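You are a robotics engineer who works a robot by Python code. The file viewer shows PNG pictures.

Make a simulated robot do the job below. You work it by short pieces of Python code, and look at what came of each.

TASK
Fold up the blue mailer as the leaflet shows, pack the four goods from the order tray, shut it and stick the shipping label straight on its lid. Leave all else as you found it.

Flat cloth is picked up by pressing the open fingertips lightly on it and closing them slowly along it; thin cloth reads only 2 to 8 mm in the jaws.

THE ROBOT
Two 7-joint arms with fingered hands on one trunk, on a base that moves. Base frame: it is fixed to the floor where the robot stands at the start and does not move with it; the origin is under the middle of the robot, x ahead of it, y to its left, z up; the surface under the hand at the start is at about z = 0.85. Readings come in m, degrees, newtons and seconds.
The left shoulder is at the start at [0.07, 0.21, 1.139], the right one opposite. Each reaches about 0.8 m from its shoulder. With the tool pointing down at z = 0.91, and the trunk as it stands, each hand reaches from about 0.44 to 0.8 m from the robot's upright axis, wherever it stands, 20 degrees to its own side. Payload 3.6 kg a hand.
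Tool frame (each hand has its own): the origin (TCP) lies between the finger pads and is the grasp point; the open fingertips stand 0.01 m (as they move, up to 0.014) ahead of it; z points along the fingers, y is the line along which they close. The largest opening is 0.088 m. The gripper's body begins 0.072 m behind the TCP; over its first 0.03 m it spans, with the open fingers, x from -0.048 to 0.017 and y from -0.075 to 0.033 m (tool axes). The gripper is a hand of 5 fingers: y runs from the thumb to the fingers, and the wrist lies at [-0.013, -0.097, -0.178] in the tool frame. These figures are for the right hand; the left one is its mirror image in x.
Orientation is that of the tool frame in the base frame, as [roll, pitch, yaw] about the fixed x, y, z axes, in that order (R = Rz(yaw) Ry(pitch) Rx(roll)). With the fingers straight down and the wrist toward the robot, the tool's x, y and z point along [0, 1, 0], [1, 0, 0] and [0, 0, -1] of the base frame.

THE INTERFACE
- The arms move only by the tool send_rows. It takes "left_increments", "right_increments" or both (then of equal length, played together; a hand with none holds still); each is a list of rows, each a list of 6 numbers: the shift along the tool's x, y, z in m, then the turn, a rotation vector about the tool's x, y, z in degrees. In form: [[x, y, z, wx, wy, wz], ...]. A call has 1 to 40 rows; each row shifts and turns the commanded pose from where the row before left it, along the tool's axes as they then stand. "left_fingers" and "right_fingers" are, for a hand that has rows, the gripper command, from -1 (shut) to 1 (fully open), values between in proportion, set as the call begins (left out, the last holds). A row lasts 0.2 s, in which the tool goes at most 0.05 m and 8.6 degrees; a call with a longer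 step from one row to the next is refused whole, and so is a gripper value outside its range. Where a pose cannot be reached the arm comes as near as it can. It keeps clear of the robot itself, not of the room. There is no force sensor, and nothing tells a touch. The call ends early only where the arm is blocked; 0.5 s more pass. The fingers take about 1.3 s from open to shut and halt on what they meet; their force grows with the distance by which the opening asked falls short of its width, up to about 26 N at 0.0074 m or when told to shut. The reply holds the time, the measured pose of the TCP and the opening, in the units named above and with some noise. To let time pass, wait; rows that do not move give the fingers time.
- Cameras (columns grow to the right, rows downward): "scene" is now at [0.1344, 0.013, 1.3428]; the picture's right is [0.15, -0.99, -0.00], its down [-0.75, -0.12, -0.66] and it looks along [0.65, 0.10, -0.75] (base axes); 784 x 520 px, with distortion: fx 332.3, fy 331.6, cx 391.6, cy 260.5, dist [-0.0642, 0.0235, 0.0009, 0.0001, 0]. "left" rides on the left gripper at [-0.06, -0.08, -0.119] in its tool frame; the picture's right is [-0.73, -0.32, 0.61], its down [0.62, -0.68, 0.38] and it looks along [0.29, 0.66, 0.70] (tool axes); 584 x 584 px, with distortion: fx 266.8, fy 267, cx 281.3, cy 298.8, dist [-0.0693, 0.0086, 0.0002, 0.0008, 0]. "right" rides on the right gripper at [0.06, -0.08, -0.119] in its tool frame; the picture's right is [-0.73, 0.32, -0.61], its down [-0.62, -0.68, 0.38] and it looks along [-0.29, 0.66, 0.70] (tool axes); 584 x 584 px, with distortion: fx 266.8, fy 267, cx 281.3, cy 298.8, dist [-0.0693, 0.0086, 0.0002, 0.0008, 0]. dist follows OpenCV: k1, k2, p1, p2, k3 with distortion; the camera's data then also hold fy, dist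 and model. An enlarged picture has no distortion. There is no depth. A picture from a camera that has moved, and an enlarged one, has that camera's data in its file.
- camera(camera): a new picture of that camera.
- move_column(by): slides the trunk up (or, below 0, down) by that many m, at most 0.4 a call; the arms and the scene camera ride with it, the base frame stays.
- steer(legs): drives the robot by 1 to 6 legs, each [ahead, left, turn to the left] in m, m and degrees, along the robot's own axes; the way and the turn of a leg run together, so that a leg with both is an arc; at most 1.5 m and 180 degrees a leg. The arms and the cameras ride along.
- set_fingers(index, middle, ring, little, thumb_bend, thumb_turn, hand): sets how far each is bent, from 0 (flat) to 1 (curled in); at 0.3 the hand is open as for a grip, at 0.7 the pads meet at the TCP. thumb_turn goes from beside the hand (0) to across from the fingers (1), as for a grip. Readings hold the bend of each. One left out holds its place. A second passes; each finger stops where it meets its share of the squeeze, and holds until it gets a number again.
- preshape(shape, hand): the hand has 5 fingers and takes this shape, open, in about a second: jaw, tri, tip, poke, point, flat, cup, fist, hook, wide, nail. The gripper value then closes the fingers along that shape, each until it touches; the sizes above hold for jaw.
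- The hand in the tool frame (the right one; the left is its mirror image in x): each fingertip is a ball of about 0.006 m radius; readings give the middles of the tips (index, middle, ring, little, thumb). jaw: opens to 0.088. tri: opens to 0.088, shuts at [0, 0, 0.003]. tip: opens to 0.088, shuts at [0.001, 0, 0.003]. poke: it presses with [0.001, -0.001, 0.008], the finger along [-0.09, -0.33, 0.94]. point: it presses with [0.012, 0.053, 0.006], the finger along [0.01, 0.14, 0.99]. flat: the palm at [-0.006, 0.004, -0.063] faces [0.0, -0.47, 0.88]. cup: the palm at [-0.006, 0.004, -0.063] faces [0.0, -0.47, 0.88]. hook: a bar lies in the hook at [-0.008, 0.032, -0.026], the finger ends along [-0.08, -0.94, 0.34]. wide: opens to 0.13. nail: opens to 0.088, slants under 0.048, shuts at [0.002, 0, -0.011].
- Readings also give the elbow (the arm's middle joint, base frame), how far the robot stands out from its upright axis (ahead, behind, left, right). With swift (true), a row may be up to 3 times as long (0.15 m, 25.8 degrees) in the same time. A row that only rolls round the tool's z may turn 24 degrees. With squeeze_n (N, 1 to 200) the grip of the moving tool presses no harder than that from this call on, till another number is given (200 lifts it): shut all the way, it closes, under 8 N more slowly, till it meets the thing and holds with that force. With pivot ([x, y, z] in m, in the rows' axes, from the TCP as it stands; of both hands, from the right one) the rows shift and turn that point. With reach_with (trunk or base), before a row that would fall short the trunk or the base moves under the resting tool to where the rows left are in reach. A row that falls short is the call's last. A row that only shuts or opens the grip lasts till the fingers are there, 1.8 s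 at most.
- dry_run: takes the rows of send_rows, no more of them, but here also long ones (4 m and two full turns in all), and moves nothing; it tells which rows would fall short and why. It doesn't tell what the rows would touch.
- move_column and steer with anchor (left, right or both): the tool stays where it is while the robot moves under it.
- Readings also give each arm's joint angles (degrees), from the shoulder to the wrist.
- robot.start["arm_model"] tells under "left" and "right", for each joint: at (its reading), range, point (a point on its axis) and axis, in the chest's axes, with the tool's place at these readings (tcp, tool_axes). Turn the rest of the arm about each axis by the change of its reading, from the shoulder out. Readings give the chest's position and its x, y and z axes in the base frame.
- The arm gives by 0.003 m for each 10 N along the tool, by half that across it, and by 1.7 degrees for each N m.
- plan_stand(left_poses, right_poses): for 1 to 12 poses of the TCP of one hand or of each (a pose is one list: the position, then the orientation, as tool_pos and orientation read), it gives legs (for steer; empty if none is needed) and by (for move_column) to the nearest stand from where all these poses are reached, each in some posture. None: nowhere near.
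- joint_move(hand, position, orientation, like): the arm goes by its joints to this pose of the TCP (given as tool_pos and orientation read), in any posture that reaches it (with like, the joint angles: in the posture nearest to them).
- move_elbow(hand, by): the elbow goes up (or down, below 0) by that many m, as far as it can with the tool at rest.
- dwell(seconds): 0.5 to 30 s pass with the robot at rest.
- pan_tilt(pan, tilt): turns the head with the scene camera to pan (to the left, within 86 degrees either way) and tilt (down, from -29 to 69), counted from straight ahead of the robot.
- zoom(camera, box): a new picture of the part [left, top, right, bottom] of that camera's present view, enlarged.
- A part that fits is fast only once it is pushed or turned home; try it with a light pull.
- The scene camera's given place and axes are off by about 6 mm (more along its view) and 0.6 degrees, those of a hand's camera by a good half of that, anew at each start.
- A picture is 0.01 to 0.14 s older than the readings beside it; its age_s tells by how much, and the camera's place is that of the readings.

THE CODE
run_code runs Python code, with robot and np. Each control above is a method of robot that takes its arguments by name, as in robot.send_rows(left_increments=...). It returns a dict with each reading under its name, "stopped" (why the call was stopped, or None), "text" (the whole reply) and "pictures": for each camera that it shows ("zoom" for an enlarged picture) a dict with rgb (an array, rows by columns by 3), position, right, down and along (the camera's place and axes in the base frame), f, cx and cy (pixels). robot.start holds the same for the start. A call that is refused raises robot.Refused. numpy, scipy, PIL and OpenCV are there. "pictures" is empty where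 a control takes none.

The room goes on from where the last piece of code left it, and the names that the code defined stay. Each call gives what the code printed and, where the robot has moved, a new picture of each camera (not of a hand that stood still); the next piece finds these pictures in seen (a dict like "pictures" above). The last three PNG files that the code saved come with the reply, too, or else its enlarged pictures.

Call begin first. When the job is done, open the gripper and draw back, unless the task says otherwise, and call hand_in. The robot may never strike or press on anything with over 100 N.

Request:
begin()

```text
The code runs in /workdir/runs/start0.
t: 0.0
left_tool_pos: [0.5055, 0.2784, 1.1361]
left_orientation: [179.9, 0.1, 90.0]
left_opening: 0.0878
left_shape: jaw
left_bend: [0.3, 0.3, 0.3, 0.3, 0.3, 0.97]
left_fingertips: [[-0.0049, 0.0488, 0.002], [0.0088, 0.05, 0.0025], [0.0228, 0.0502, -0.0007], [0.0356, 0.0483, -0.0161], [0.0001, -0.0502, 0.0005]]
left_joint angles: [-22.9, 123.5, 39.8, 111.0, 97.5, -62.0, 45.4]
left_elbow: [0.1623, 0.4579, 1.2989]
right_tool_pos: [0.5414, -0.1729, 1.0654]
right_orientation: [-179.9, 0.0, 90.0]
right_opening: 0.0878
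right_shape: jaw
right_bend: [0.3, 0.3, 0.3, 0.3, 0.3, 0.97]
right_fingertips: [[0.0049, 0.0497, 0.0012], [-0.0093, 0.0506, 0.003], [-0.0218, 0.0501, -0.0001], [-0.0357, 0.0475, -0.0167], [0.0, -0.05, 0.0009]]
right_joint angles: [106.9, 49.9, -91.4, 111.0, -108.4, 79.2, -117.0]
right_elbow: [0.2789, -0.4269, 1.2003]
trunk travel left (down, up): [-0.675, 0.265]
robot x, y, heading: [-0.0005, -0.0012, 0.2]
stands out: [0.605, 0.267, 0.534, 0.49]
chest position: [0.0031, -0.0001, 1.1392]
chest axes: [[1.0, 0.0, -0.0026], [0.0, 1.0, -0.0003], [0.0026, 0.0003, 1.0]]
head pan, tilt: [8.8, 48.8]
at 0 s; pictures: scene, right, left
```

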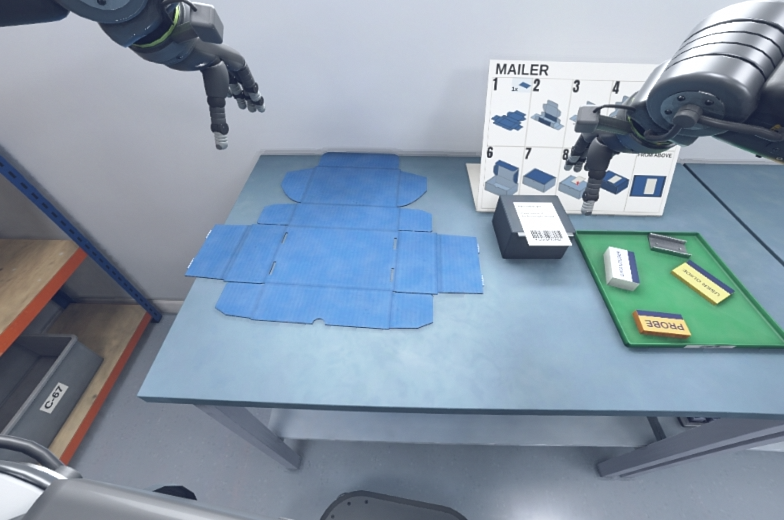

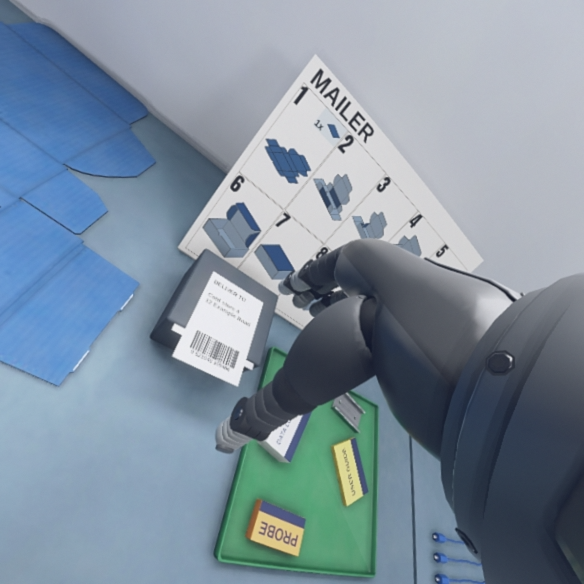

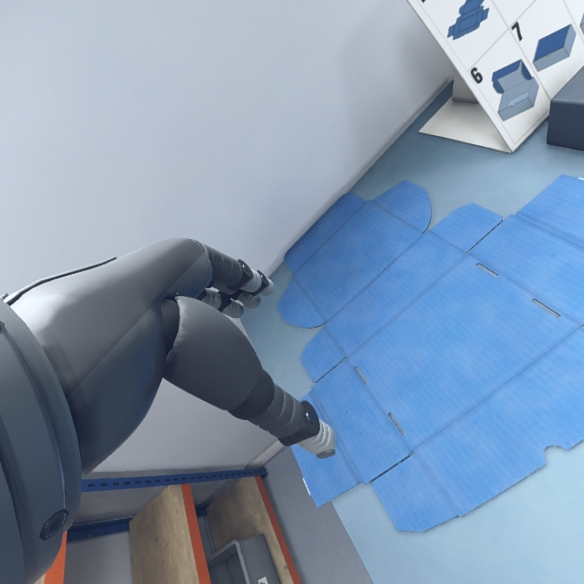

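```python
import json
print(robot.start.keys())
print(robot.start['arm_model'])
for k,v in robot.start['pictures'].items():
    print(k,{a:(b if a!='rgb' else b.shape) for a,b in v.items()})
r=robot.zoom(camera='scene',box=[470,50,690,220])
r=robot.zoom(camera='scene',box=[170,135,500,345])
r=robot.zoom(camera='scene',box=[480,180,784,370])
print({a:(b if a!='rgb' else b.shape) for a,b in r['pictures']['zoom'].items()})
```

```text
dict_keys(['stopped', 'text', 't', 'left_tool_pos', 'left_orientation', 'left_opening', 'left_shape', 'left_bend', 'left_fingertips', 'left_joint angles', 'left_elbow', 'right_tool_pos', 'right_orientation', 'right_opening', 'right_shape', 'right_bend', 'right_fingertips', 'right_joint angles', 'right_elbow', 'trunk travel left (down, up)', 'robot x, y, heading', 'stands out', 'chest position', 'chest axes', 'head pan, tilt', 'pictures', 'arm_model'])
{'left': {'at': [-22.92, 123.47, 39.84, 110.95, 97.46, -61.95, 45.45], 'range': [[-66.0, 170.0], [-23.0, 147.0], [-147.0, 147.0], [2.0, 144.0], [-164.0, 164.0], [-81.0, 81.0], [-172.0, 172.0]], 'point': [[0.0671, 0.142, 0.0004], [0.0671, 0.21, 0.0004], [0.0867, 0.2867, 0.0472], [0.1592, 0.4555, 0.1621], [0.247, 0.416, 0.1781], [0.4011, 0.2916, 0.1782], [0.4344, 0.2916, 0.1344]], 'axis': [[0.0, -1.0, -0.0003], [0.9221, 0.0001, -0.3871], [-0.2135, -0.834, -0.5088], [0.3428, 0.4237, -0.8384], [-0.778, 0.6283, -0.0006], [-0.5665, -0.702, -0.4316], [-0.6055, -0.0007, 0.7959]], 'slides': [False, False, False, False, False, False, False], 'tcp': [0.4988, 0.2791, 0.0008], 'tool_axes': [[-0.0009, 1.0, 0.0002], [1.0, 0.0009, 0.0046], [0.0046, 0.0002, -1.0]]}, 'right': {'at': [106.91, 49.94, -91.36, 110.96, -108.35, 79.19, -117.01], 'range': [[-66.0, 170.0], [-23.0, 147.0], [-147.0, 147.0], [2.0, 144.0], [-164.0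, 164.0], [-81.0, 81.0], [-172.0, 172.0]], 'point': [[0.0671, -0.1427, 0.0003], [0.0671, -0.2106, 0.0003], [0.1237, -0.2811, 0.0176], [0.2773, -0.4267, 0.064], [0.3455, -0.3593, 0.0825], [0.4385, -0.1861, 0.1065], [0.4717, -0.1861, 0.0627]], 'axis': [[0.0, -1.0, -0.0003], [0.2933, 0.0003, -0.956], [0.6153, -0.7654, 0.1885], [-0.2759, 0.0149, 0.9611], [0.4695, 0.8746, 0.1212], [-0.7092, 0.4553, -0.5383], [0.6047, 0.0003, -0.7965]], 'slides': [False, False, False, False, False, False, False], 'tcp': [0.536, -0.1734, -0.071], 'tool_axes': [[0.0008, 1.0, 0.001], [1.0, -0.0008, 0.0036], [0.0036, 0.001, -1.0]]}}
scene {'position': array([0.1344, 0.013 , 1.3428]), 'right': array([ 1.533e-01, -9.882e-01, -1.000e-04]), 'down': array([-0.7453, -0.1156, -0.6566]), 'along': array([ 0.6488,  0.1007, -0.7542]), 'f': 332.3, 'cx': 391.6, 'cy': 260.5, 'fy': 331.6, 'dist': array([-0.0642,  0.0235,  0.0009,  0.0001,  0.    ]), 'model': 'radial', 'age_s': 0.042, 'rgb': (520, 784, 3)}
right {'position': array([ 0.4628, -0.1134,  1.1847]), 'right': array([ 0.3229, -0.7264,  0.6066]), 'down': array([-0.6823, -0.6229, -0.3828]), 'along': array([ 0.656 , -0.2903, -0.6968]), 'f': 266.8, 'cx': 281.3, 'cy': 298.8, 'fy': 267.0, 'dist': array([-0.0693,  0.0086,  0.0002,  0.0008,  0.    ]), 'model': 'radial', 'age_s': 0.051, 'rgb': (584, 584, 3)}
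left {'position': array([0.4248, 0.2197, 1.2551]), 'right': array([-0.3221, -0.7261, -0.6075]), 'down': array([-0.6818,  0.6231, -0.3832]), 'along': array([ 0.6569,  0.2908, -0.6957]), 'f': 266.8, 'cx': 281.3, 'cy': 298.8, 'fy': 267.0, 'dist': array([-0.0693,  0.0086,  0.0002,  0.0008,  0.    ]), 'model': 'radial', 'age_s': 0.047, 'rgb': (584, 584, 3)}
{'position': array([0.1344, 0.013 , 1.3428]), 'right': array([ 1.533e-01, -9.882e-01, -1.000e-04]), 'down': array([-0.7453, -0.1156, -0.6566]), 'along': array([ 0.6488,  0.1007, -0.7542]), 'f': 811.2, 'cx': -216.8, 'cy': 224.6, 'age_s': 0.042, 'rgb': (521, 784, 3)}
at 0 s; pictures: 002_zoom.png, 003_zoom.png, 004_zoom.png
```

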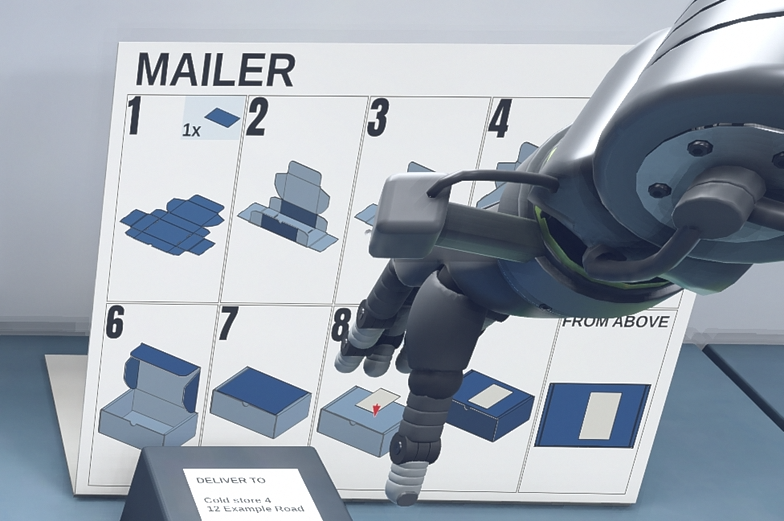

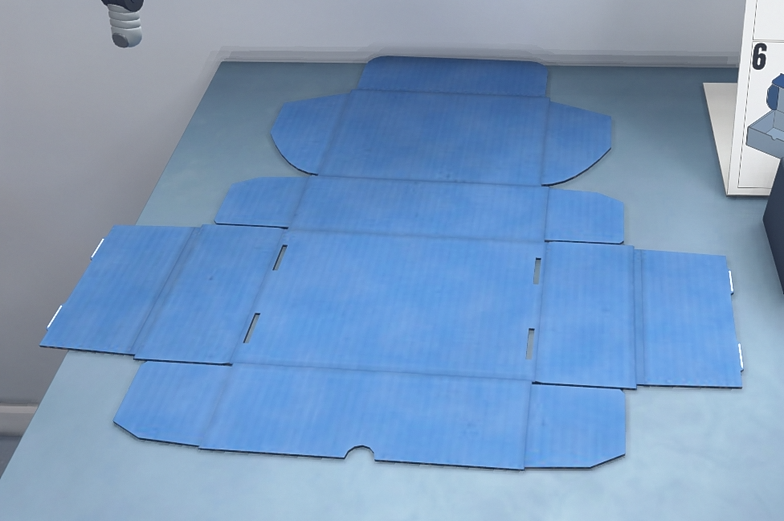

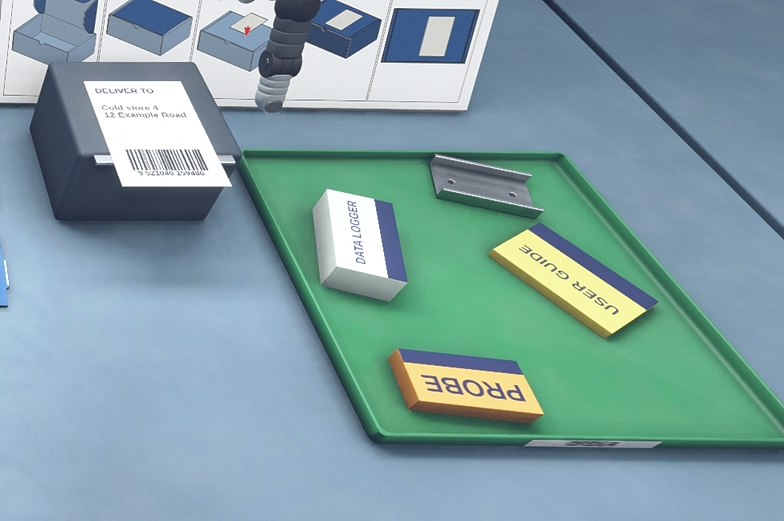

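```python
import cv2, time
from scipy.spatial.transform import Rotation as Rot, Slerp
from PIL import Image
np.set_printoptions(precision=4,suppress=True,linewidth=150)
S={'last':robot.start}
def upd(r):
    if 'left_tool_pos' in r: S['last']=r
    return r
def rpy2R(o): return Rot.from_euler('xyz',o,degrees=True).as_matrix()
def R2rpy(R): return Rot.from_matrix(R).as_euler('xyz',degrees=True)
def meas(h):
    r=S['last']; return np.array(r[h+'_tool_pos']), rpy2R(r[h+'_orientation'])
CMD={h:meas(h) for h in ('left','right')}
def resync(h=None):
    for k in ([h] if h else ['left','right']): CMD[k]=meas(k)
def nrows(p0,R0,p1,R1,v,w):
    d=np.linalg.norm(p1-p0); a=np.degrees(Rot.from_matrix(R0.T@R1).magnitude())
    return max(1,int(np.ceil(max(d/v,a/w)-1e-6)))
def interp(p0,R0,p1,R1,n):
    rv=Rot.from_matrix(R0.T@R1).as_rotvec()
    return [(p0+(p1-p0)*i/n, R0@Rot.from_rotvec(rv*i/n).as_matrix()) for i in range(1,n+1)]
def torows(p,R,poses):
    rows=[]
    for q,Q in poses:
        rows.append([float(x) for x in list(R.T@(q-p))+list(Rot.from_matrix(R.T@Q).as_rotvec(degrees=True))])
        p,R=q,Q
    return rows
def path(h,wps,v=0.04,w=7):
    p,R=CMD[h]; out=[]
    for wp in wps:
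        q,Q=wp[0],wp[1]
        q=p if q is None else np.array(q,float); Q=R if Q is None else Q
        vv=wp[2] if len(wp)>2 else v
        out+=interp(p,R,q,Q,nrows(p,R,q,Q,vv,w)); p,R=q,Q
    return out
def play(L=None,Rr=None,lf=None,rf=None,quiet=False,**kw):
    n=max(len(L) if L else 0,len(Rr) if Rr else 0)
    if L: L=L+[L[-1]]*(n-len(L))
    if Rr: Rr=Rr+[Rr[-1]]*(n-len(Rr))
    for i in range(0,n,40):
        a=dict(kw)
        if L:
            a['left_increments']=torows(*CMD['left'],L[i:i+40])
            if lf is not None: a['left_fingers']=lf
        if Rr:
            a['right_increments']=torows(*CMD['right'],Rr[i:i+40])
            if rf is not None: a['right_fingers']=rf
        r=upd(robot.send_rows(**a))
        if L: CMD['left']=L[i:i+40][-1]
        if Rr: CMD['right']=Rr[i:i+40][-1]
        if r['stopped']:
            print('STOPPED',r['stopped']); print(r['text']); resync(); break
    if not quiet:
        for h,x in (('left',L),('right',Rr)):
            if x: rep(h)
    return r
def rep(h):
    p,R=meas(h); q,Q=CMD[h]
    print(h,'pos',p,'err mm',np.round((p-q)*1000,1),'rot err',np.round(Rot.from_matrix(R@Q.T).as_rotvec(degrees=True),1),'open',S['last'][h+'_opening'],'t',S['last']['t'])
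def go(h,p=None,R=None,f=None,v=0.04,w=7,**kw):
    P=path(h,[(p,R)],v,w)
    return play(L=P,lf=f,**kw) if h=='left' else play(Rr=P,rf=f,**kw)
def gow(h,wps,f=None,v=0.04,w=7,**kw):
    P=path(h,wps,v,w)
    return play(L=P,lf=f,**kw) if h=='left' else play(Rr=P,rf=f,**kw)
def ray(pic,u,v):
    fy=pic.get('fy',pic['f'])
    if 'dist' in pic and pic['dist'] is not None:
        K=np.array([[pic['f'],0,pic['cx']],[0,fy,pic['cy']],[0,0,1]])
        x,y=cv2.undistortPointsIter(np.array([[[u,v]]],float),K,np.array(pic['dist'],float),None,None,(3,50,1e-9))[0,0]
    else: x,y=(u-pic['cx'])/pic['f'],(v-pic['cy'])/fy
    d=np.array(pic['along'])+x*np.array(pic['right'])+y*np.array(pic['down'])
    return np.array(pic['position']),d/np.linalg.norm(d)
def onz(pic,u,v,z=0.85):
    o,d=ray(pic,u,v); return o+d*(z-o[2])/d[2]
def proj(pic,P):
    P=np.atleast_2d(np.array(P,float))-np.array(pic['position'])
    Q=np.stack([P@np.array(pic['right']),P@np.array(pic['down']),P@np.array(pic['along'])],1)
    K=np.array([[pic['f'],0,pic['cx']],[0,pic.get('fy',pic['f']),pic['cy']],[0,0,1]])
    dist=np.array(pic['dist'],float) if 'dist' in pic else np.zeros(5)
    return cv2.projectPoints(Q,np.zeros(3),np.zeros(3),K,dist)[0][:,0]
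def tri(obs):
    A=np.zeros((3,3));b=np.zeros(3);rs=[]
    for pic,u,v in obs:
        o,d=ray(pic,u,v);M=np.eye(3)-np.outer(d,d);A+=M;b+=M@o;rs.append((o,M))
    p=np.linalg.solve(A,b); return p,[round(float(np.linalg.norm(M@(p-o))*1000),1) for o,M in rs]
def zoom(c,box): return robot.zoom(camera=c,box=[float(x) for x in box])['pictures']['zoom']
def cam(c): return robot.camera(camera=c)['pictures'][c]
P0=robot.start['pictures']
go('right',[0.42,-0.33,1.10])
print(S['last']['text'])
z=zoom('scene',[475,55,690,220])
```

```text
right pos [ 0.4201 -0.3307  1.0997] err mm [ 0.1 -0.7 -0.3] rot err [ 0.   0.1 -0.1] open 0.0877 t 2.9
t: 2.9
left_tool_pos: [0.504, 0.2787, 1.1376]
left_orientation: [-180.0, 0.1, 90.0]
left_opening: 0.0878
left_shape: jaw
left_bend: [0.3, 0.3, 0.3, 0.3, 0.3, 0.97]
left_fingertips: [[-0.0049, 0.0488, 0.002], [0.0088, 0.05, 0.0025], [0.0228, 0.0502, -0.0007], [0.0356, 0.0483, -0.0161], [0.0001, -0.0502, 0.0005]]
left_joint angles: [-23.4, 123.3, 39.7, 111.3, 96.8, -61.5, 45.8]
left_elbow: [0.1641, 0.4559, 1.3019]
right_tool_pos: [0.4201, -0.3307, 1.0997]
right_orientation: [-179.8, 0.0, 89.9]
right_opening: 0.0877
right_shape: jaw
right_bend: [0.3, 0.3, 0.3, 0.3, 0.3, 0.97]
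right_fingertips: [[0.0049, 0.0497, 0.0012], [-0.0093, 0.0506, 0.003], [-0.0218, 0.0501, -0.0001], [-0.0357, 0.0475, -0.0167], [0.0, -0.05, 0.0009]]
right_joint angles: [151.2, 85.8, -123.9, 128.0, -94.7, 81.3, -137.9]
right_elbow: [0.1062, -0.5129, 1.1761]
right joints allow a turn about the tool's z of: [10.0, -20.0]
trunk travel left (down, up): [-0.675, 0.265]
robot x, y, heading: [-0.0005, -0.0012, 0.2]
stands out: [0.569, 0.267, 0.534, 0.582]
chest position: [0.0034, -0.0013, 1.1435]
chest axes: [[1.0, 0.0, -0.0018], [0.0, 1.0, 0.0002], [0.0018, -0.0002, 1.0]]
head pan, tilt: [8.8, 48.8]
at 3 s; pictures: scene, right, 006_zoom.png
```

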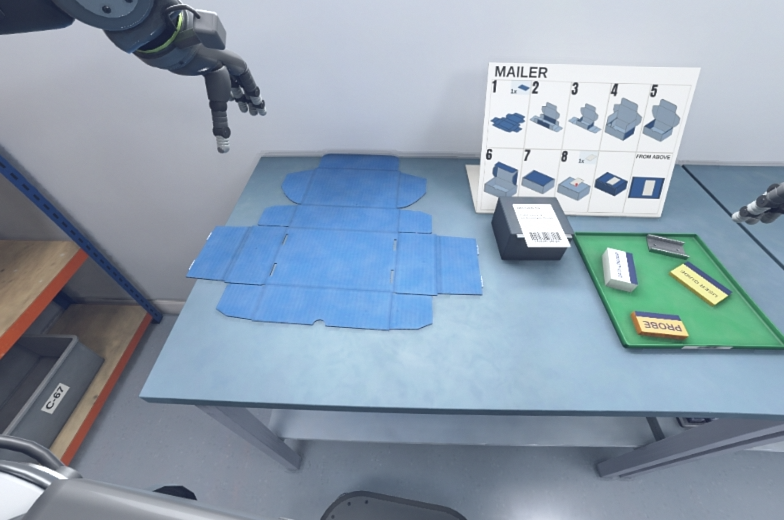

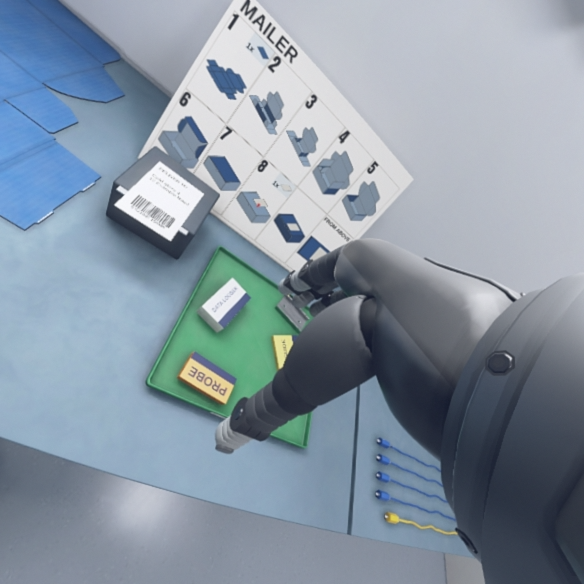

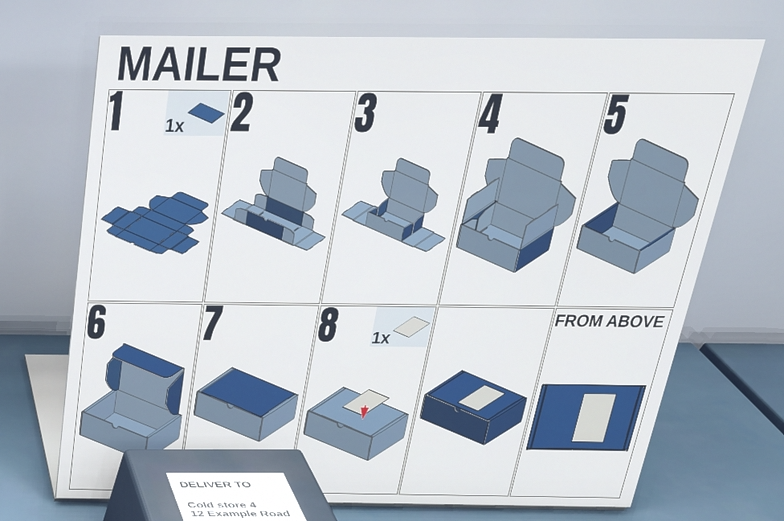

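```python
z=zoom('scene',[525,85,610,145])
z=zoom('scene',[600,85,690,150])
z=zoom('scene',[478,148,565,205])
```

```text
at 3 s; pictures: 008_zoom.png, 009_zoom.png, 010_zoom.png
```

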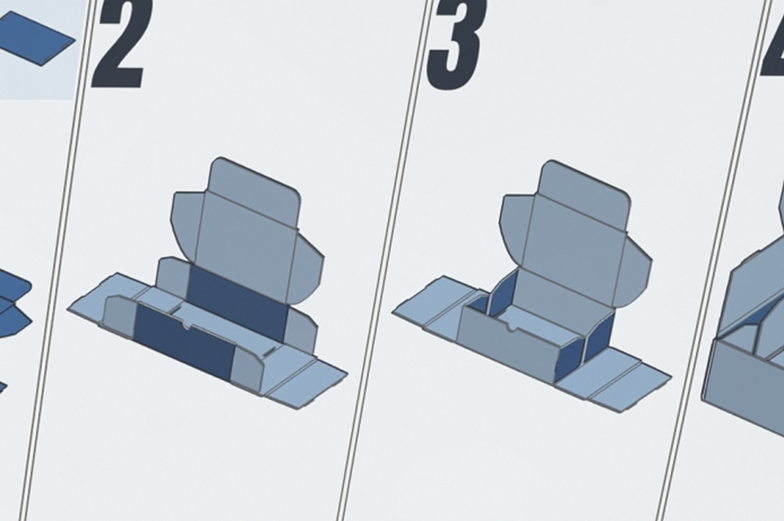

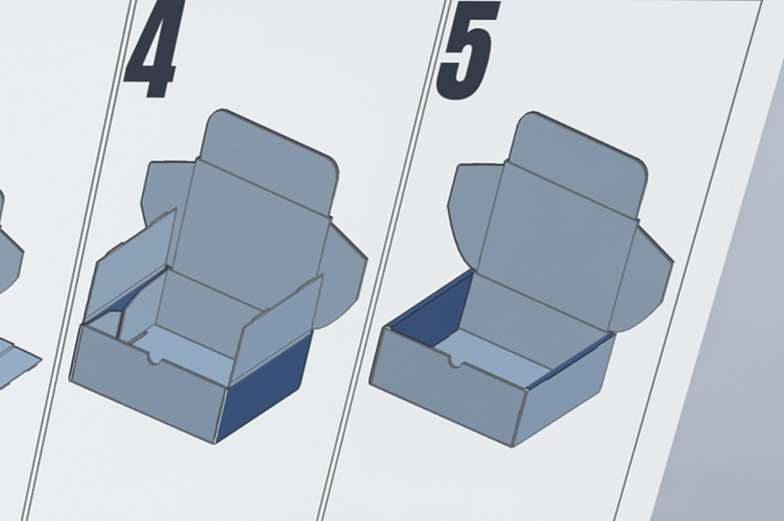

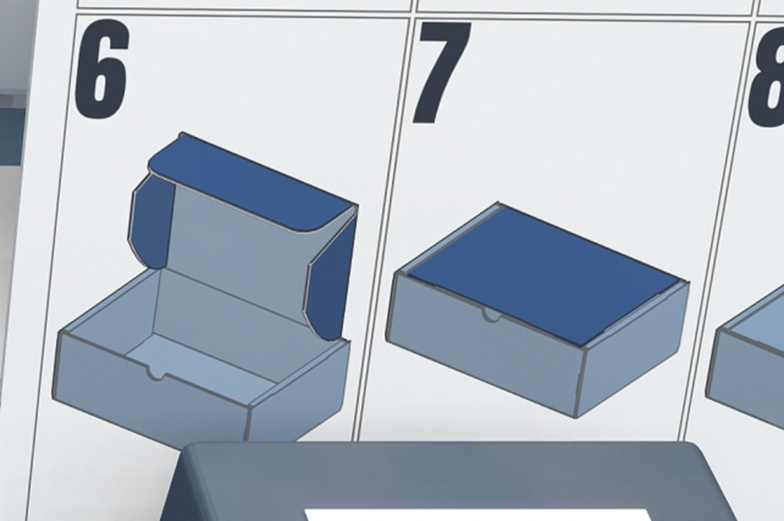

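```python
z=zoom('scene',[555,145,675,215])
z=zoom('scene',[485,190,585,270])
z=zoom('right',[95,140,225,270])
```

```text
at 3 s; pictures: 011_zoom.png, 012_zoom.png, 013_zoom.png
```

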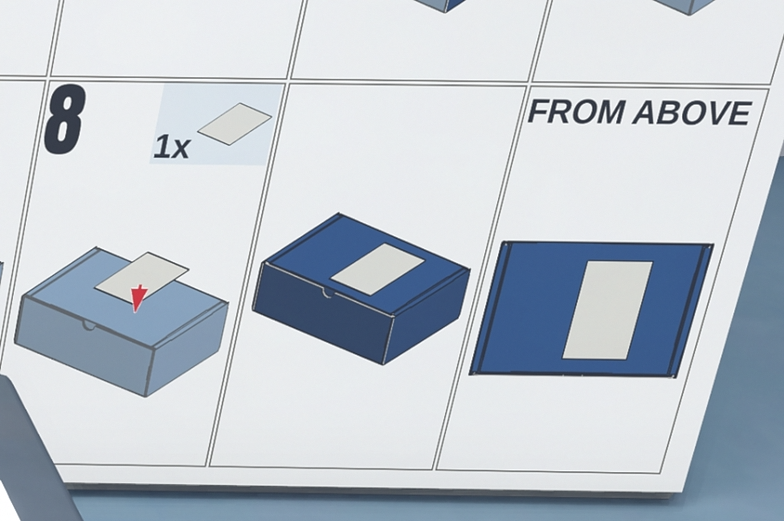

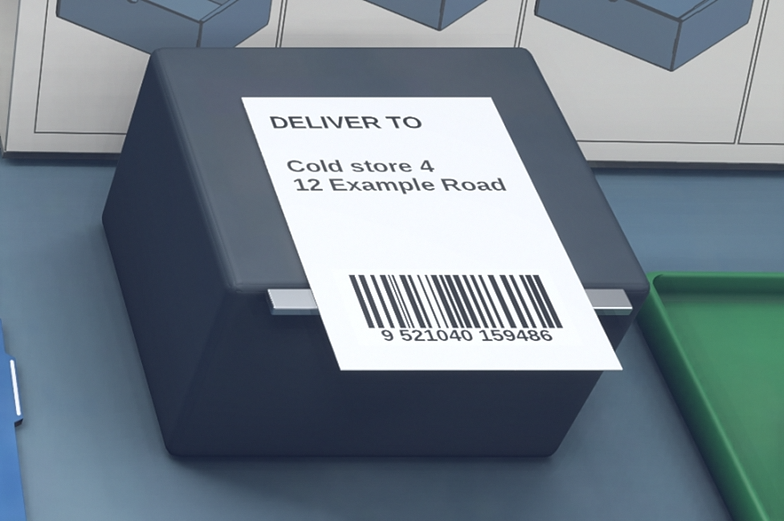

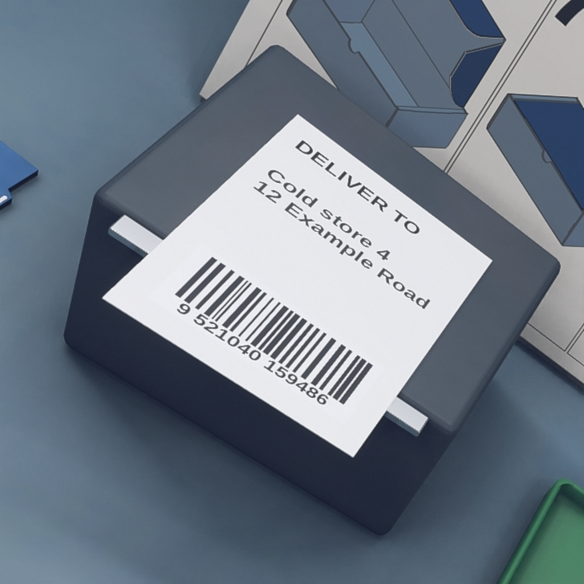

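```python
zA=zoom('scene',[180,215,350,335])
zB=zoom('scene',[330,215,500,335])
zC=zoom('scene',[255,140,440,250])
```

```text
at 3 s; pictures: 014_zoom.png, 015_zoom.png, 016_zoom.png
```

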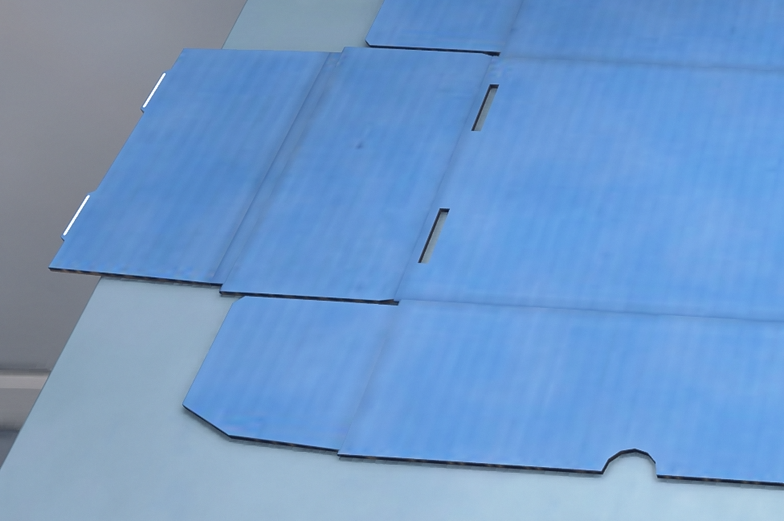

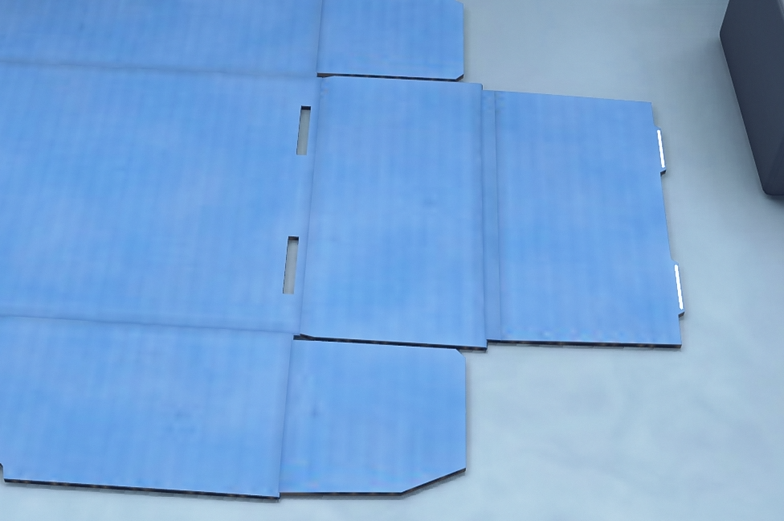

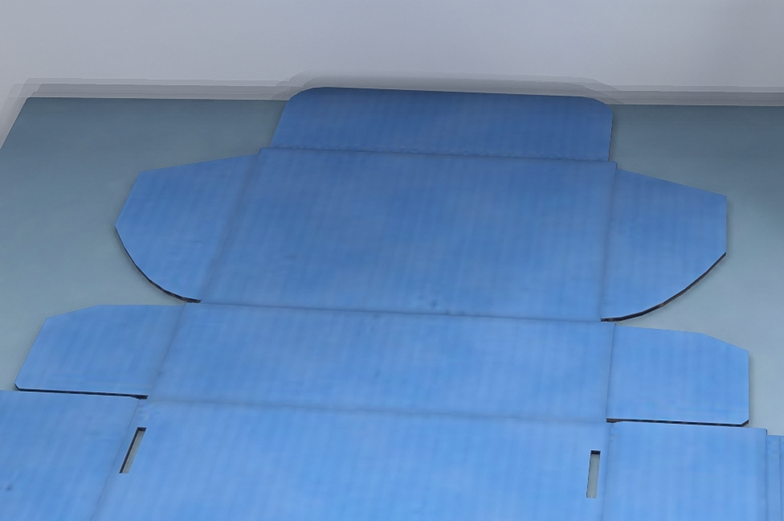

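```python
lA=zoom('left',[290,300,584,584])
lB=zoom('left',[400,150,584,340])
lC=zoom('left',[260,160,460,360])
```

```text
at 3 s; pictures: 017_zoom.png, 018_zoom.png, 019_zoom.png
```

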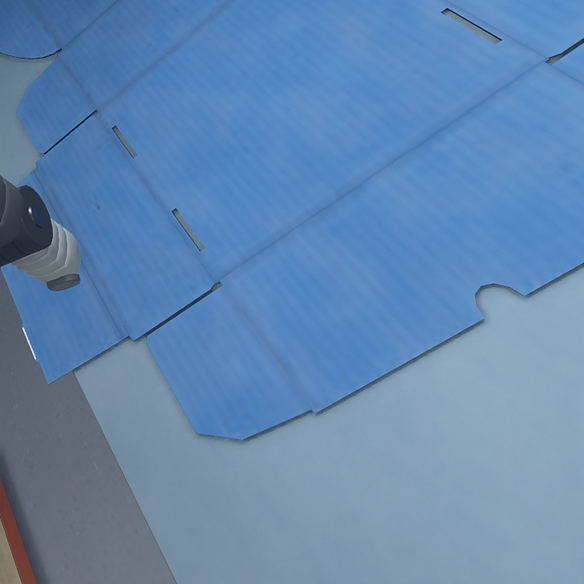

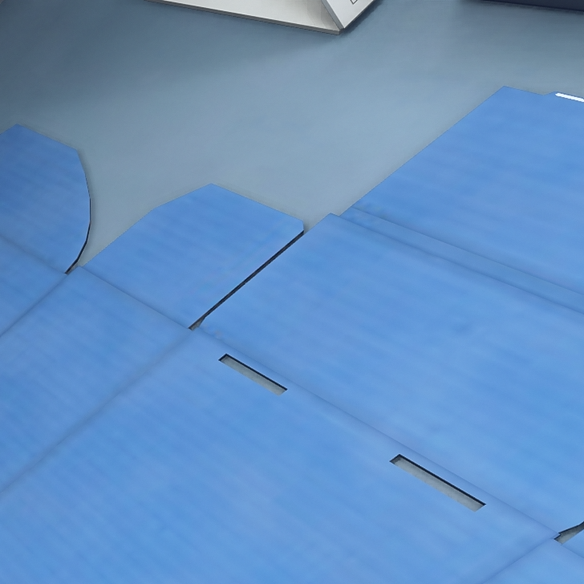

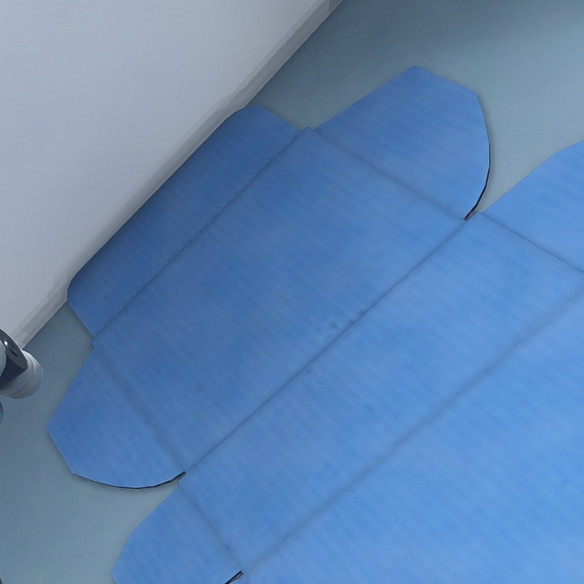

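```python
pairs={'LslotF_near_in':[(zA,429,263),(lA,204,248)],'LslotF_far_out':[(zA,441,208),(lA,171,210)],
'LslotB_far_out':[(zA,490,85),(lA,111,127)],'Lflap_corner':[(zA,49,268),(lA,48,383)],
'frontL':[(zA,339,455),(lA,316,413)],'notchL':[(zA,602,470),(lA,483,319)],'earL':[(zA,183,404),(lA,197,433)],
'RslotB_far_in':[(zB,301,106),(lB,218,359)],'RslotF_far_in':[(zB,288,237),(lB,390,461)],'RslotF_near_out':[(zB,293,293),(lB,486,505)],
'Rflap_far':[(zB,651,102),(lB,505,86)],'Rwall_far':[(zB,482,84),(lB,331,213)],
'lidR':[(zC,617,163),(lC,308,127)],'lidL':[(zC,259,149),(lC,91,343)],'lidflapR':[(zC,727,196),(lC,415,66)]}
for k,o in pairs.items():
    print(k,*tri(o),[onz(*a,0.853)[:2] for a in o])
def ortho(pic,x0,x1,y0,y1,z,res=0.001,name=None,grid=0.05):
    xs=np.arange(x1,x0,-res); ys=np.arange(y1,y0,-res)
    X,Y=np.meshgrid(xs,ys,indexing='ij')
    uv=proj(pic,np.stack([X.ravel(),Y.ravel(),np.full(X.size,z)],1)).reshape(X.shape+(2,)).astype(np.float32)
    im=cv2.remap(np.ascontiguousarray(pic['rgb']),uv[...,0],uv[...,1],cv2.INTER_CUBIC)
    if grid:
        for x in np.arange(np.ceil(x0/grid)*grid,x1,grid):
            r=int(round((x1-x)/res)); im[r:r+1,::4]=(255,255,0); cv2.putText(im,'%.2f'%x,(2,r-2),0,0.4,(255,0,0),1)
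        for y in np.arange(np.ceil(y0/grid)*grid,y1,grid):
            c=int(round((y1-y)/res)); im[::4,c:c+1]=(255,255,0); cv2.putText(im,'%.2f'%y,(c+1,12),0,0.4,(255,0,0),1)
    if name: Image.fromarray(im).save(name)
    return im
sc=cam('scene')
ortho(sc,0.25,0.98,-0.6,0.55,0.853,name='o.png');
```

```text
LslotF_near_in [0.4783 0.3023 0.8593] [7.8, 7.8] [array([0.486 , 0.2987]), array([0.4752, 0.3106])]
LslotF_far_out [0.51   0.3091 0.8589] [7.5, 7.5] [array([0.5179, 0.3058]), array([0.5075, 0.317 ])]
LslotB_far_out [0.5924 0.3174 0.8559] [7.7, 7.7] [array([0.5993, 0.3127]), array([0.5894, 0.3247])]
Lflap_corner [0.4473 0.4604 0.8677] [6.4, 6.4] [array([0.4573, 0.4659]), array([0.4459, 0.4769])]
frontL [0.3808 0.2985 0.8597] [6.3, 6.3] [array([0.3865, 0.2961]), array([0.3768, 0.3056])]
notchL [0.3908 0.1943 0.8558] [7.2, 7.2] [array([0.3962, 0.1892]), array([0.3867, 0.2001])]
earL [0.392  0.3693 0.8642] [6.4, 6.4] [array([0.3995, 0.3705]), array([0.388 , 0.3799])]
RslotB_far_in [0.6178 0.0873 0.8466] [6.8, 6.8] [array([0.6186, 0.0823]), array([0.6096, 0.0948])]
RslotF_far_in [0.5331 0.0806 0.8493] [6.6, 6.6] [array([0.536 , 0.0758]), array([0.5277, 0.0874])]
RslotF_near_out [0.5006 0.0737 0.8512] [6.9, 6.9] [array([0.5051, 0.0688]), array([0.4959, 0.0803])]
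Rflap_far [ 0.6483 -0.0838  0.8449] [6.2, 6.2] [array([ 0.6475, -0.0863]), array([ 0.6385, -0.0718])]
Rwall_far [ 0.6487 -0.0001  0.8443] [6.7, 6.7] [array([ 0.6474, -0.0039]), array([0.6382, 0.0104])]
lidR [0.8867 0.1099 0.8329] [7.6, 7.6] [array([0.8686, 0.1033]), array([0.8558, 0.1201])]
lidL [0.8539 0.338  0.8433] [8.7, 8.7] [array([0.8494, 0.3274]), array([0.8358, 0.3405])]
lidflapR [0.8561 0.0369 0.837 ] [7.4, 7.4] [array([0.8444, 0.033 ]), array([0.8309, 0.0494])]
at 3 s; pictures: o.png
```

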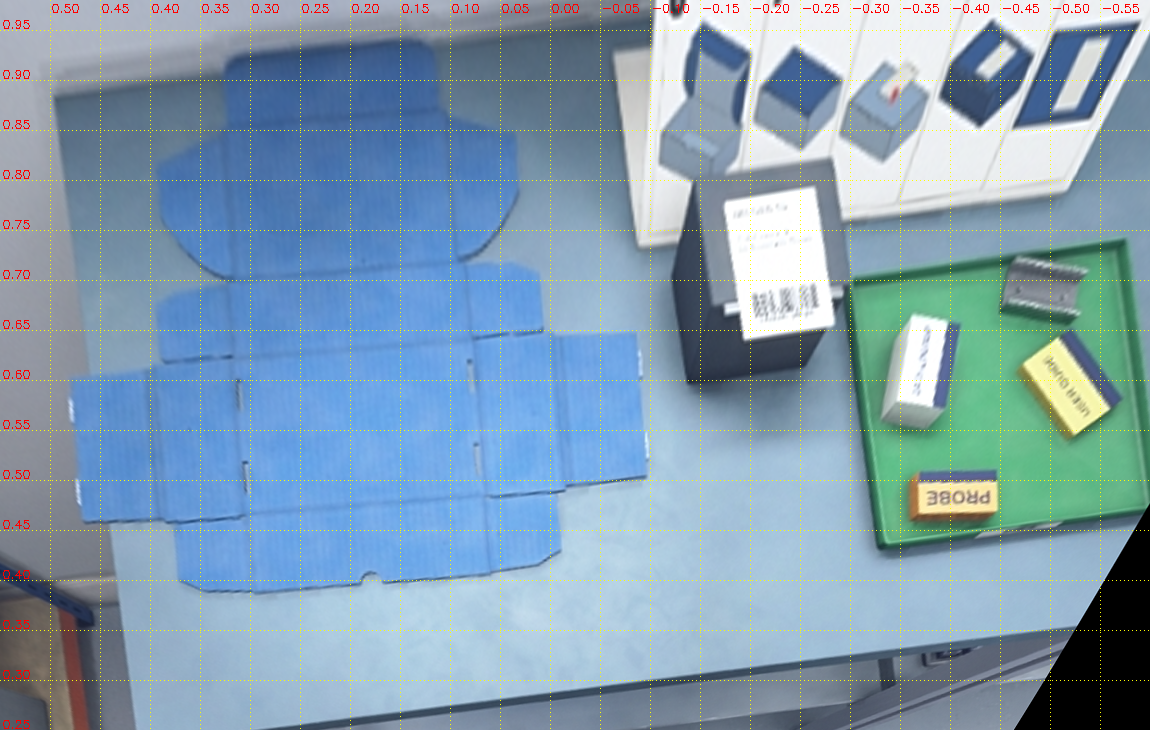

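```python
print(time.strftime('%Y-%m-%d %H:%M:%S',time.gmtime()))
r=upd(robot.pan_tilt(pan=60,tilt=45)); Image.fromarray(r['pictures']['scene']['rgb']).save('a.png'); scL=r['pictures']['scene']
r=upd(robot.pan_tilt(pan=-45,tilt=48)); Image.fromarray(r['pictures']['scene']['rgb']).save('b.png'); scR=r['pictures']['scene']
r=upd(robot.pan_tilt(pan=10,tilt=55))
for p in (scL,scR,r['pictures']['scene']): print(p['position'],p['along'])
```

```text
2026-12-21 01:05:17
Traceback (most recent call last):
  File "code8", line 3, in <module>
    r=upd(robot.pan_tilt(pan=60,tilt=45)); Image.fromarray(r['pictures']['scene']['rgb']).save('a.png'); scL=r['pictures']['scene']
                                                           ~~~~~~~~~~~~~^^^^^^^^^
KeyError: 'scene'
at 4 s; pictures: scene
```

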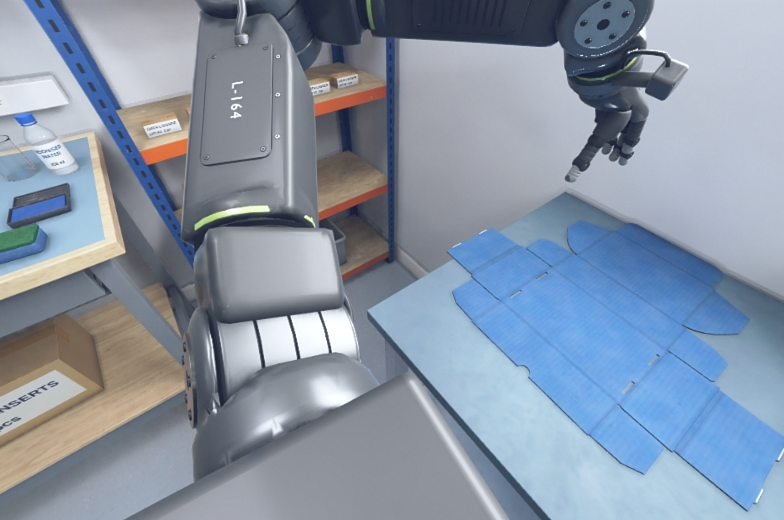

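```python
scL=cam('scene')
print('left bench corner',onz(scL,127,255,0.85),onz(scL,96,130,0.85),'table corner',onz(scL,368,311,0.85))
r=upd(robot.pan_tilt(pan=-45,tilt=48)); scR=cam('scene'); Image.fromarray(scR['rgb']).save('b.png')
r=upd(robot.pan_tilt(pan=10,tilt=55)); sc=cam('scene')
for p in (scL,scR,sc): print(p['position'],p['along'])
print(S['last']['text'])
```

```text
left bench corner [-0.1626  0.8249  0.85  ] [-0.2774  1.6865  0.85  ] table corner [0.241  0.4166 0.85  ]
[0.0952 0.0738 1.3531] [ 0.3519  0.6131 -0.7073]
[ 0.111  -0.0589  1.3485] [ 0.4714 -0.473  -0.7444]
[0.1267 0.0127 1.3388] [ 0.5621  0.0988 -0.8211]
t: 8.4
left_tool_pos: [0.504, 0.2787, 1.1376]
left_orientation: [-180.0, 0.1, 90.1]
left_opening: 0.0878
left_shape: jaw
left_bend: [0.3, 0.3, 0.3, 0.3, 0.3, 0.97]
left_fingertips: [[-0.0049, 0.0488, 0.002], [0.0088, 0.05, 0.0025], [0.0228, 0.0502, -0.0007], [0.0356, 0.0483, -0.0161], [0.0001, -0.0502, 0.0005]]
left_joint angles: [-23.4, 123.3, 39.7, 111.3, 96.8, -61.5, 45.8]
left_elbow: [0.1641, 0.4559, 1.3019]
right_tool_pos: [0.42, -0.3306, 1.0998]
right_orientation: [-179.9, 0.0, 90.0]
right_opening: 0.0877
right_shape: jaw
right_bend: [0.3, 0.3, 0.3, 0.3, 0.3, 0.97]
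right_fingertips: [[0.0049, 0.0497, 0.0012], [-0.0093, 0.0506, 0.003], [-0.0218, 0.0501, -0.0001], [-0.0357, 0.0475, -0.0167], [0.0, -0.05, 0.0009]]
right_joint angles: [151.2, 85.8, -123.9, 128.0, -94.6, 81.3, -137.9]
right_elbow: [0.1062, -0.5129, 1.1761]
trunk travel left (down, up): [-0.679, 0.261]
robot x, y, heading: [-0.0005, -0.0012, 0.2]
stands out: [0.569, 0.267, 0.534, 0.582]
chest position: [0.0034, -0.0013, 1.1435]
chest axes: [[1.0, 0.0, -0.0018], [0.0, 1.0, 0.0003], [0.0018, -0.0003, 1.0]]
head pan, tilt: [9.9, 55.1]
at 8 s; pictures: scene, b.png
```

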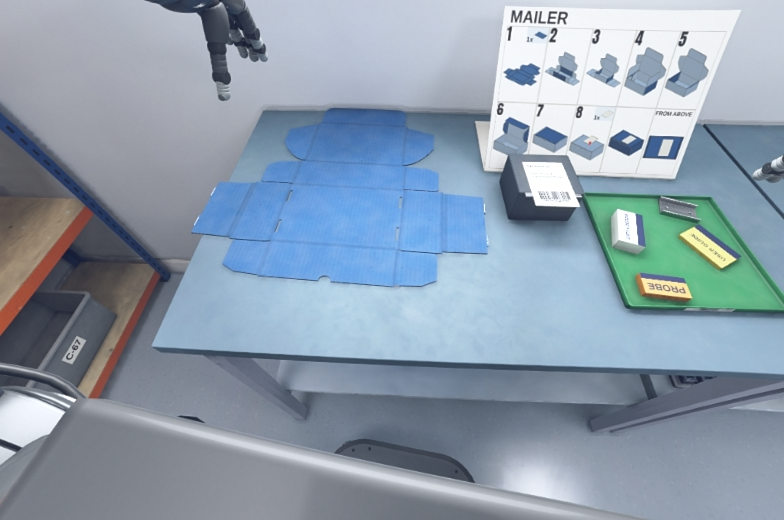

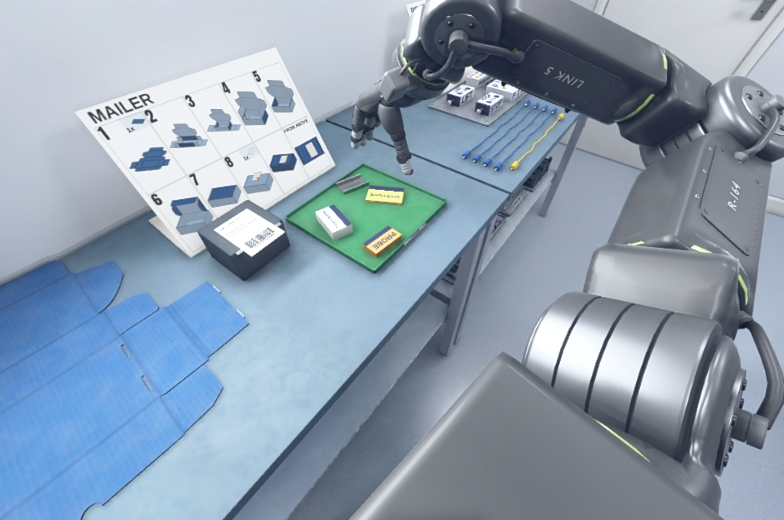

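```python
from scipy.optimize import least_squares
AM=robot.start['arm_model']
def rodr(a,t):
    K=np.array([[0,-a[2],a[1]],[a[2],0,-a[0]],[-a[1],a[0],0]]); return np.eye(3)+np.sin(t)*K+(1-np.cos(t))*K@K
for h in AM:
    m=AM[h]; m['A']=np.array(m['axis']); m['A']/=np.linalg.norm(m['A'],axis=1)[:,None]; m['P']=np.array(m['point']); m['q0']=np.array(m['at']); m['rng']=np.array(m['range'])
    U,_,Vt=np.linalg.svd(np.array(m['tool_axes']).T); m['R0']=U@Vt; m['p0']=np.array(m['tcp'])
def chest():
    r=S['last']; return np.array(r['chest position']), np.array(r['chest axes']).T
def fk(h,q,ch=None,full=False):
    m=AM[h]; c,C=ch or chest(); R=C.copy(); t=c.copy(); pts=[]; axs=[]
    for i in range(7):
        pts.append(R@m['P'][i]+t); axs.append(R@m['A'][i])
        Q=rodr(m['A'][i],np.radians(q[i]-m['q0'][i])); t=t+R@(m['P'][i]-Q@m['P'][i]); R=R@Q
    p=R@m['p0']+t; Rt=R@m['R0']
    return (p,Rt,np.array(pts),np.array(axs)) if full else (p,Rt)
def ik(h,p,R,q0=None,ch=None,margin=3,it=80):
    m=AM[h]; q=np.array(S['last'][h+'_joint angles'] if q0 is None else q0,float)
    lo,hi=m['rng'][:,0]+margin,m['rng'][:,1]-margin; q=np.clip(q,lo,hi)
    for k in range(it):
        pp,RR,pts,axs=fk(h,q,ch,True)
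        e=np.r_[p-pp,0.25*Rot.from_matrix(R@RR.T).as_rotvec()]
        if np.linalg.norm(e)<2e-4: break
        J=np.r_[np.cross(axs,pp-pts).T,0.25*axs.T]
        free=np.ones(7,bool)
        for _ in range(3):
            Jf=J*free; dq=Jf.T@np.linalg.solve(Jf@Jf.T+2e-4*np.eye(6),e)
            bad=((q<=lo+1e-6)&(dq<0))|((q>=hi-1e-6)&(dq>0))
            if not bad.any(): break
            free&=~bad
        dq=np.degrees(dq); s=np.abs(dq).max()
        if s>15: dq*=15/s
        q=np.clip(q+dq,lo,hi)
    return q,float(np.linalg.norm(e))
def ikall(h,p,R,ch=None,n=25,seed=0):
    m=AM[h]; rg=np.random.default_rng(seed); out=[]
    for k in range(n):
        q,e=ik(h,np.array(p,float),R,rg.uniform(m['rng'][:,0],m['rng'][:,1]),ch,it=60)
        if e<1e-3:
            mg=np.minimum(q-m['rng'][:,0],m['rng'][:,1]-q).min(); out.append((mg,q,fk(h,q,ch,True)[2][3]))
    out.sort(key=lambda x:-x[0]); return out
for h in ('left','right'):
    p,R,pts,axs=fk(h,S['last'][h+'_joint angles'],full=True); print(p,meas(h)[0],R2rpy(R)); print((pts-p)@R)
def Rz(a): return Rot.from_euler('z',a,degrees=True).as_matrix()
def Ry(a): return Rot.from_euler('y',a,degrees=True).as_matrix()
def Rx(a): return Rot.from_euler('x',a,degrees=True).as_matrix()
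RD=np.array([[0,1,0],[1,0,0],[0,0,-1.]]).T
for h,p in (('left',[0.5,0.15,0.9]),('right',[0.5,-0.15,0.9])):
    for a in (-90,-45,0,45,90):
        o=ikall(h,p,Rz(a)@RD,n=12); print(h,a,len(o),[(round(x[0]),np.round(x[1]),x[2]) for x in o[:1]])
```

```text
[0.503  0.2777 1.1388] [0.504  0.2787 1.1376] [179.8543  -0.0655  89.9756]
[[-0.1372 -0.4324 -0.0063]
 [-0.0692 -0.4324 -0.0062]
 [ 0.0077 -0.4123 -0.0525]
 [ 0.1771 -0.3386 -0.1658]
 [ 0.1374 -0.2507 -0.1803]
 [ 0.0126 -0.0969 -0.1778]
 [ 0.0126 -0.0638 -0.1339]]
[ 0.4179 -0.3323  1.1017] [ 0.42   -0.3306  1.0998] [-179.9678   -0.1005   89.9688]
[[ 0.1882 -0.3476 -0.0414]
 [ 0.1203 -0.3475 -0.0415]
 [ 0.0285 -0.3442 -0.0474]
 [-0.1838 -0.3107 -0.0748]
 [-0.1438 -0.2309 -0.1144]
 [-0.0126 -0.0968 -0.1779]
 [-0.0126 -0.0638 -0.1339]]
left -90 4 [(6, array([ 59.,  47., -59.,  95.,  98., -75., -51.]), array([0.2754, 0.4145, 1.0409]))]
left -45 6 [(3, array([ 121.,   44., -144.,  114.,   80.,  -18.,   28.]), array([0.2824, 0.408 , 1.2453]))]
left 0 4 [(4, array([ -62.,  142.,   42.,  122., -131.,   52.,  -78.]), array([0.3045, 0.3813, 1.2455]))]
left 45 4 [(4, array([ 115.,   24., -132.,  113., -110.,   77.,  -44.]), array([0.3407, 0.3148, 1.247 ]))]
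left 90 2 [(3, array([ 119.,    6., -144.,   94.,  -72.,   78.,  -23.]), array([0.3504, 0.2245, 1.2715]))]
right -90 2 [(3, array([ 119.,    6., -144.,   94.,  -71.,   78.,  -23.]), array([ 0.3505, -0.2246,  1.2716]))]
right -45 4 [(4, array([ 115.,   24., -132.,  113., -110.,   77.,  -44.]), array([ 0.3417, -0.3147,  1.2477]))]
right 0 4 [(4, array([ -62.,  142.,   43.,  122., -131.,   53.,  -78.]), array([ 0.3061, -0.3832,  1.244 ]))]
right 45 6 [(3, array([ 121.,   43., -144.,  114.,   80.,  -18.,   29.]), array([ 0.2841, -0.409 ,  1.246 ]))]
right 90 4 [(6, array([ 60.,  46., -59.,  95.,  98., -75., -50.]), array([ 0.2767, -0.4165,  1.0408]))]
at 8 s; pictures: none, as the robot has not moved
```

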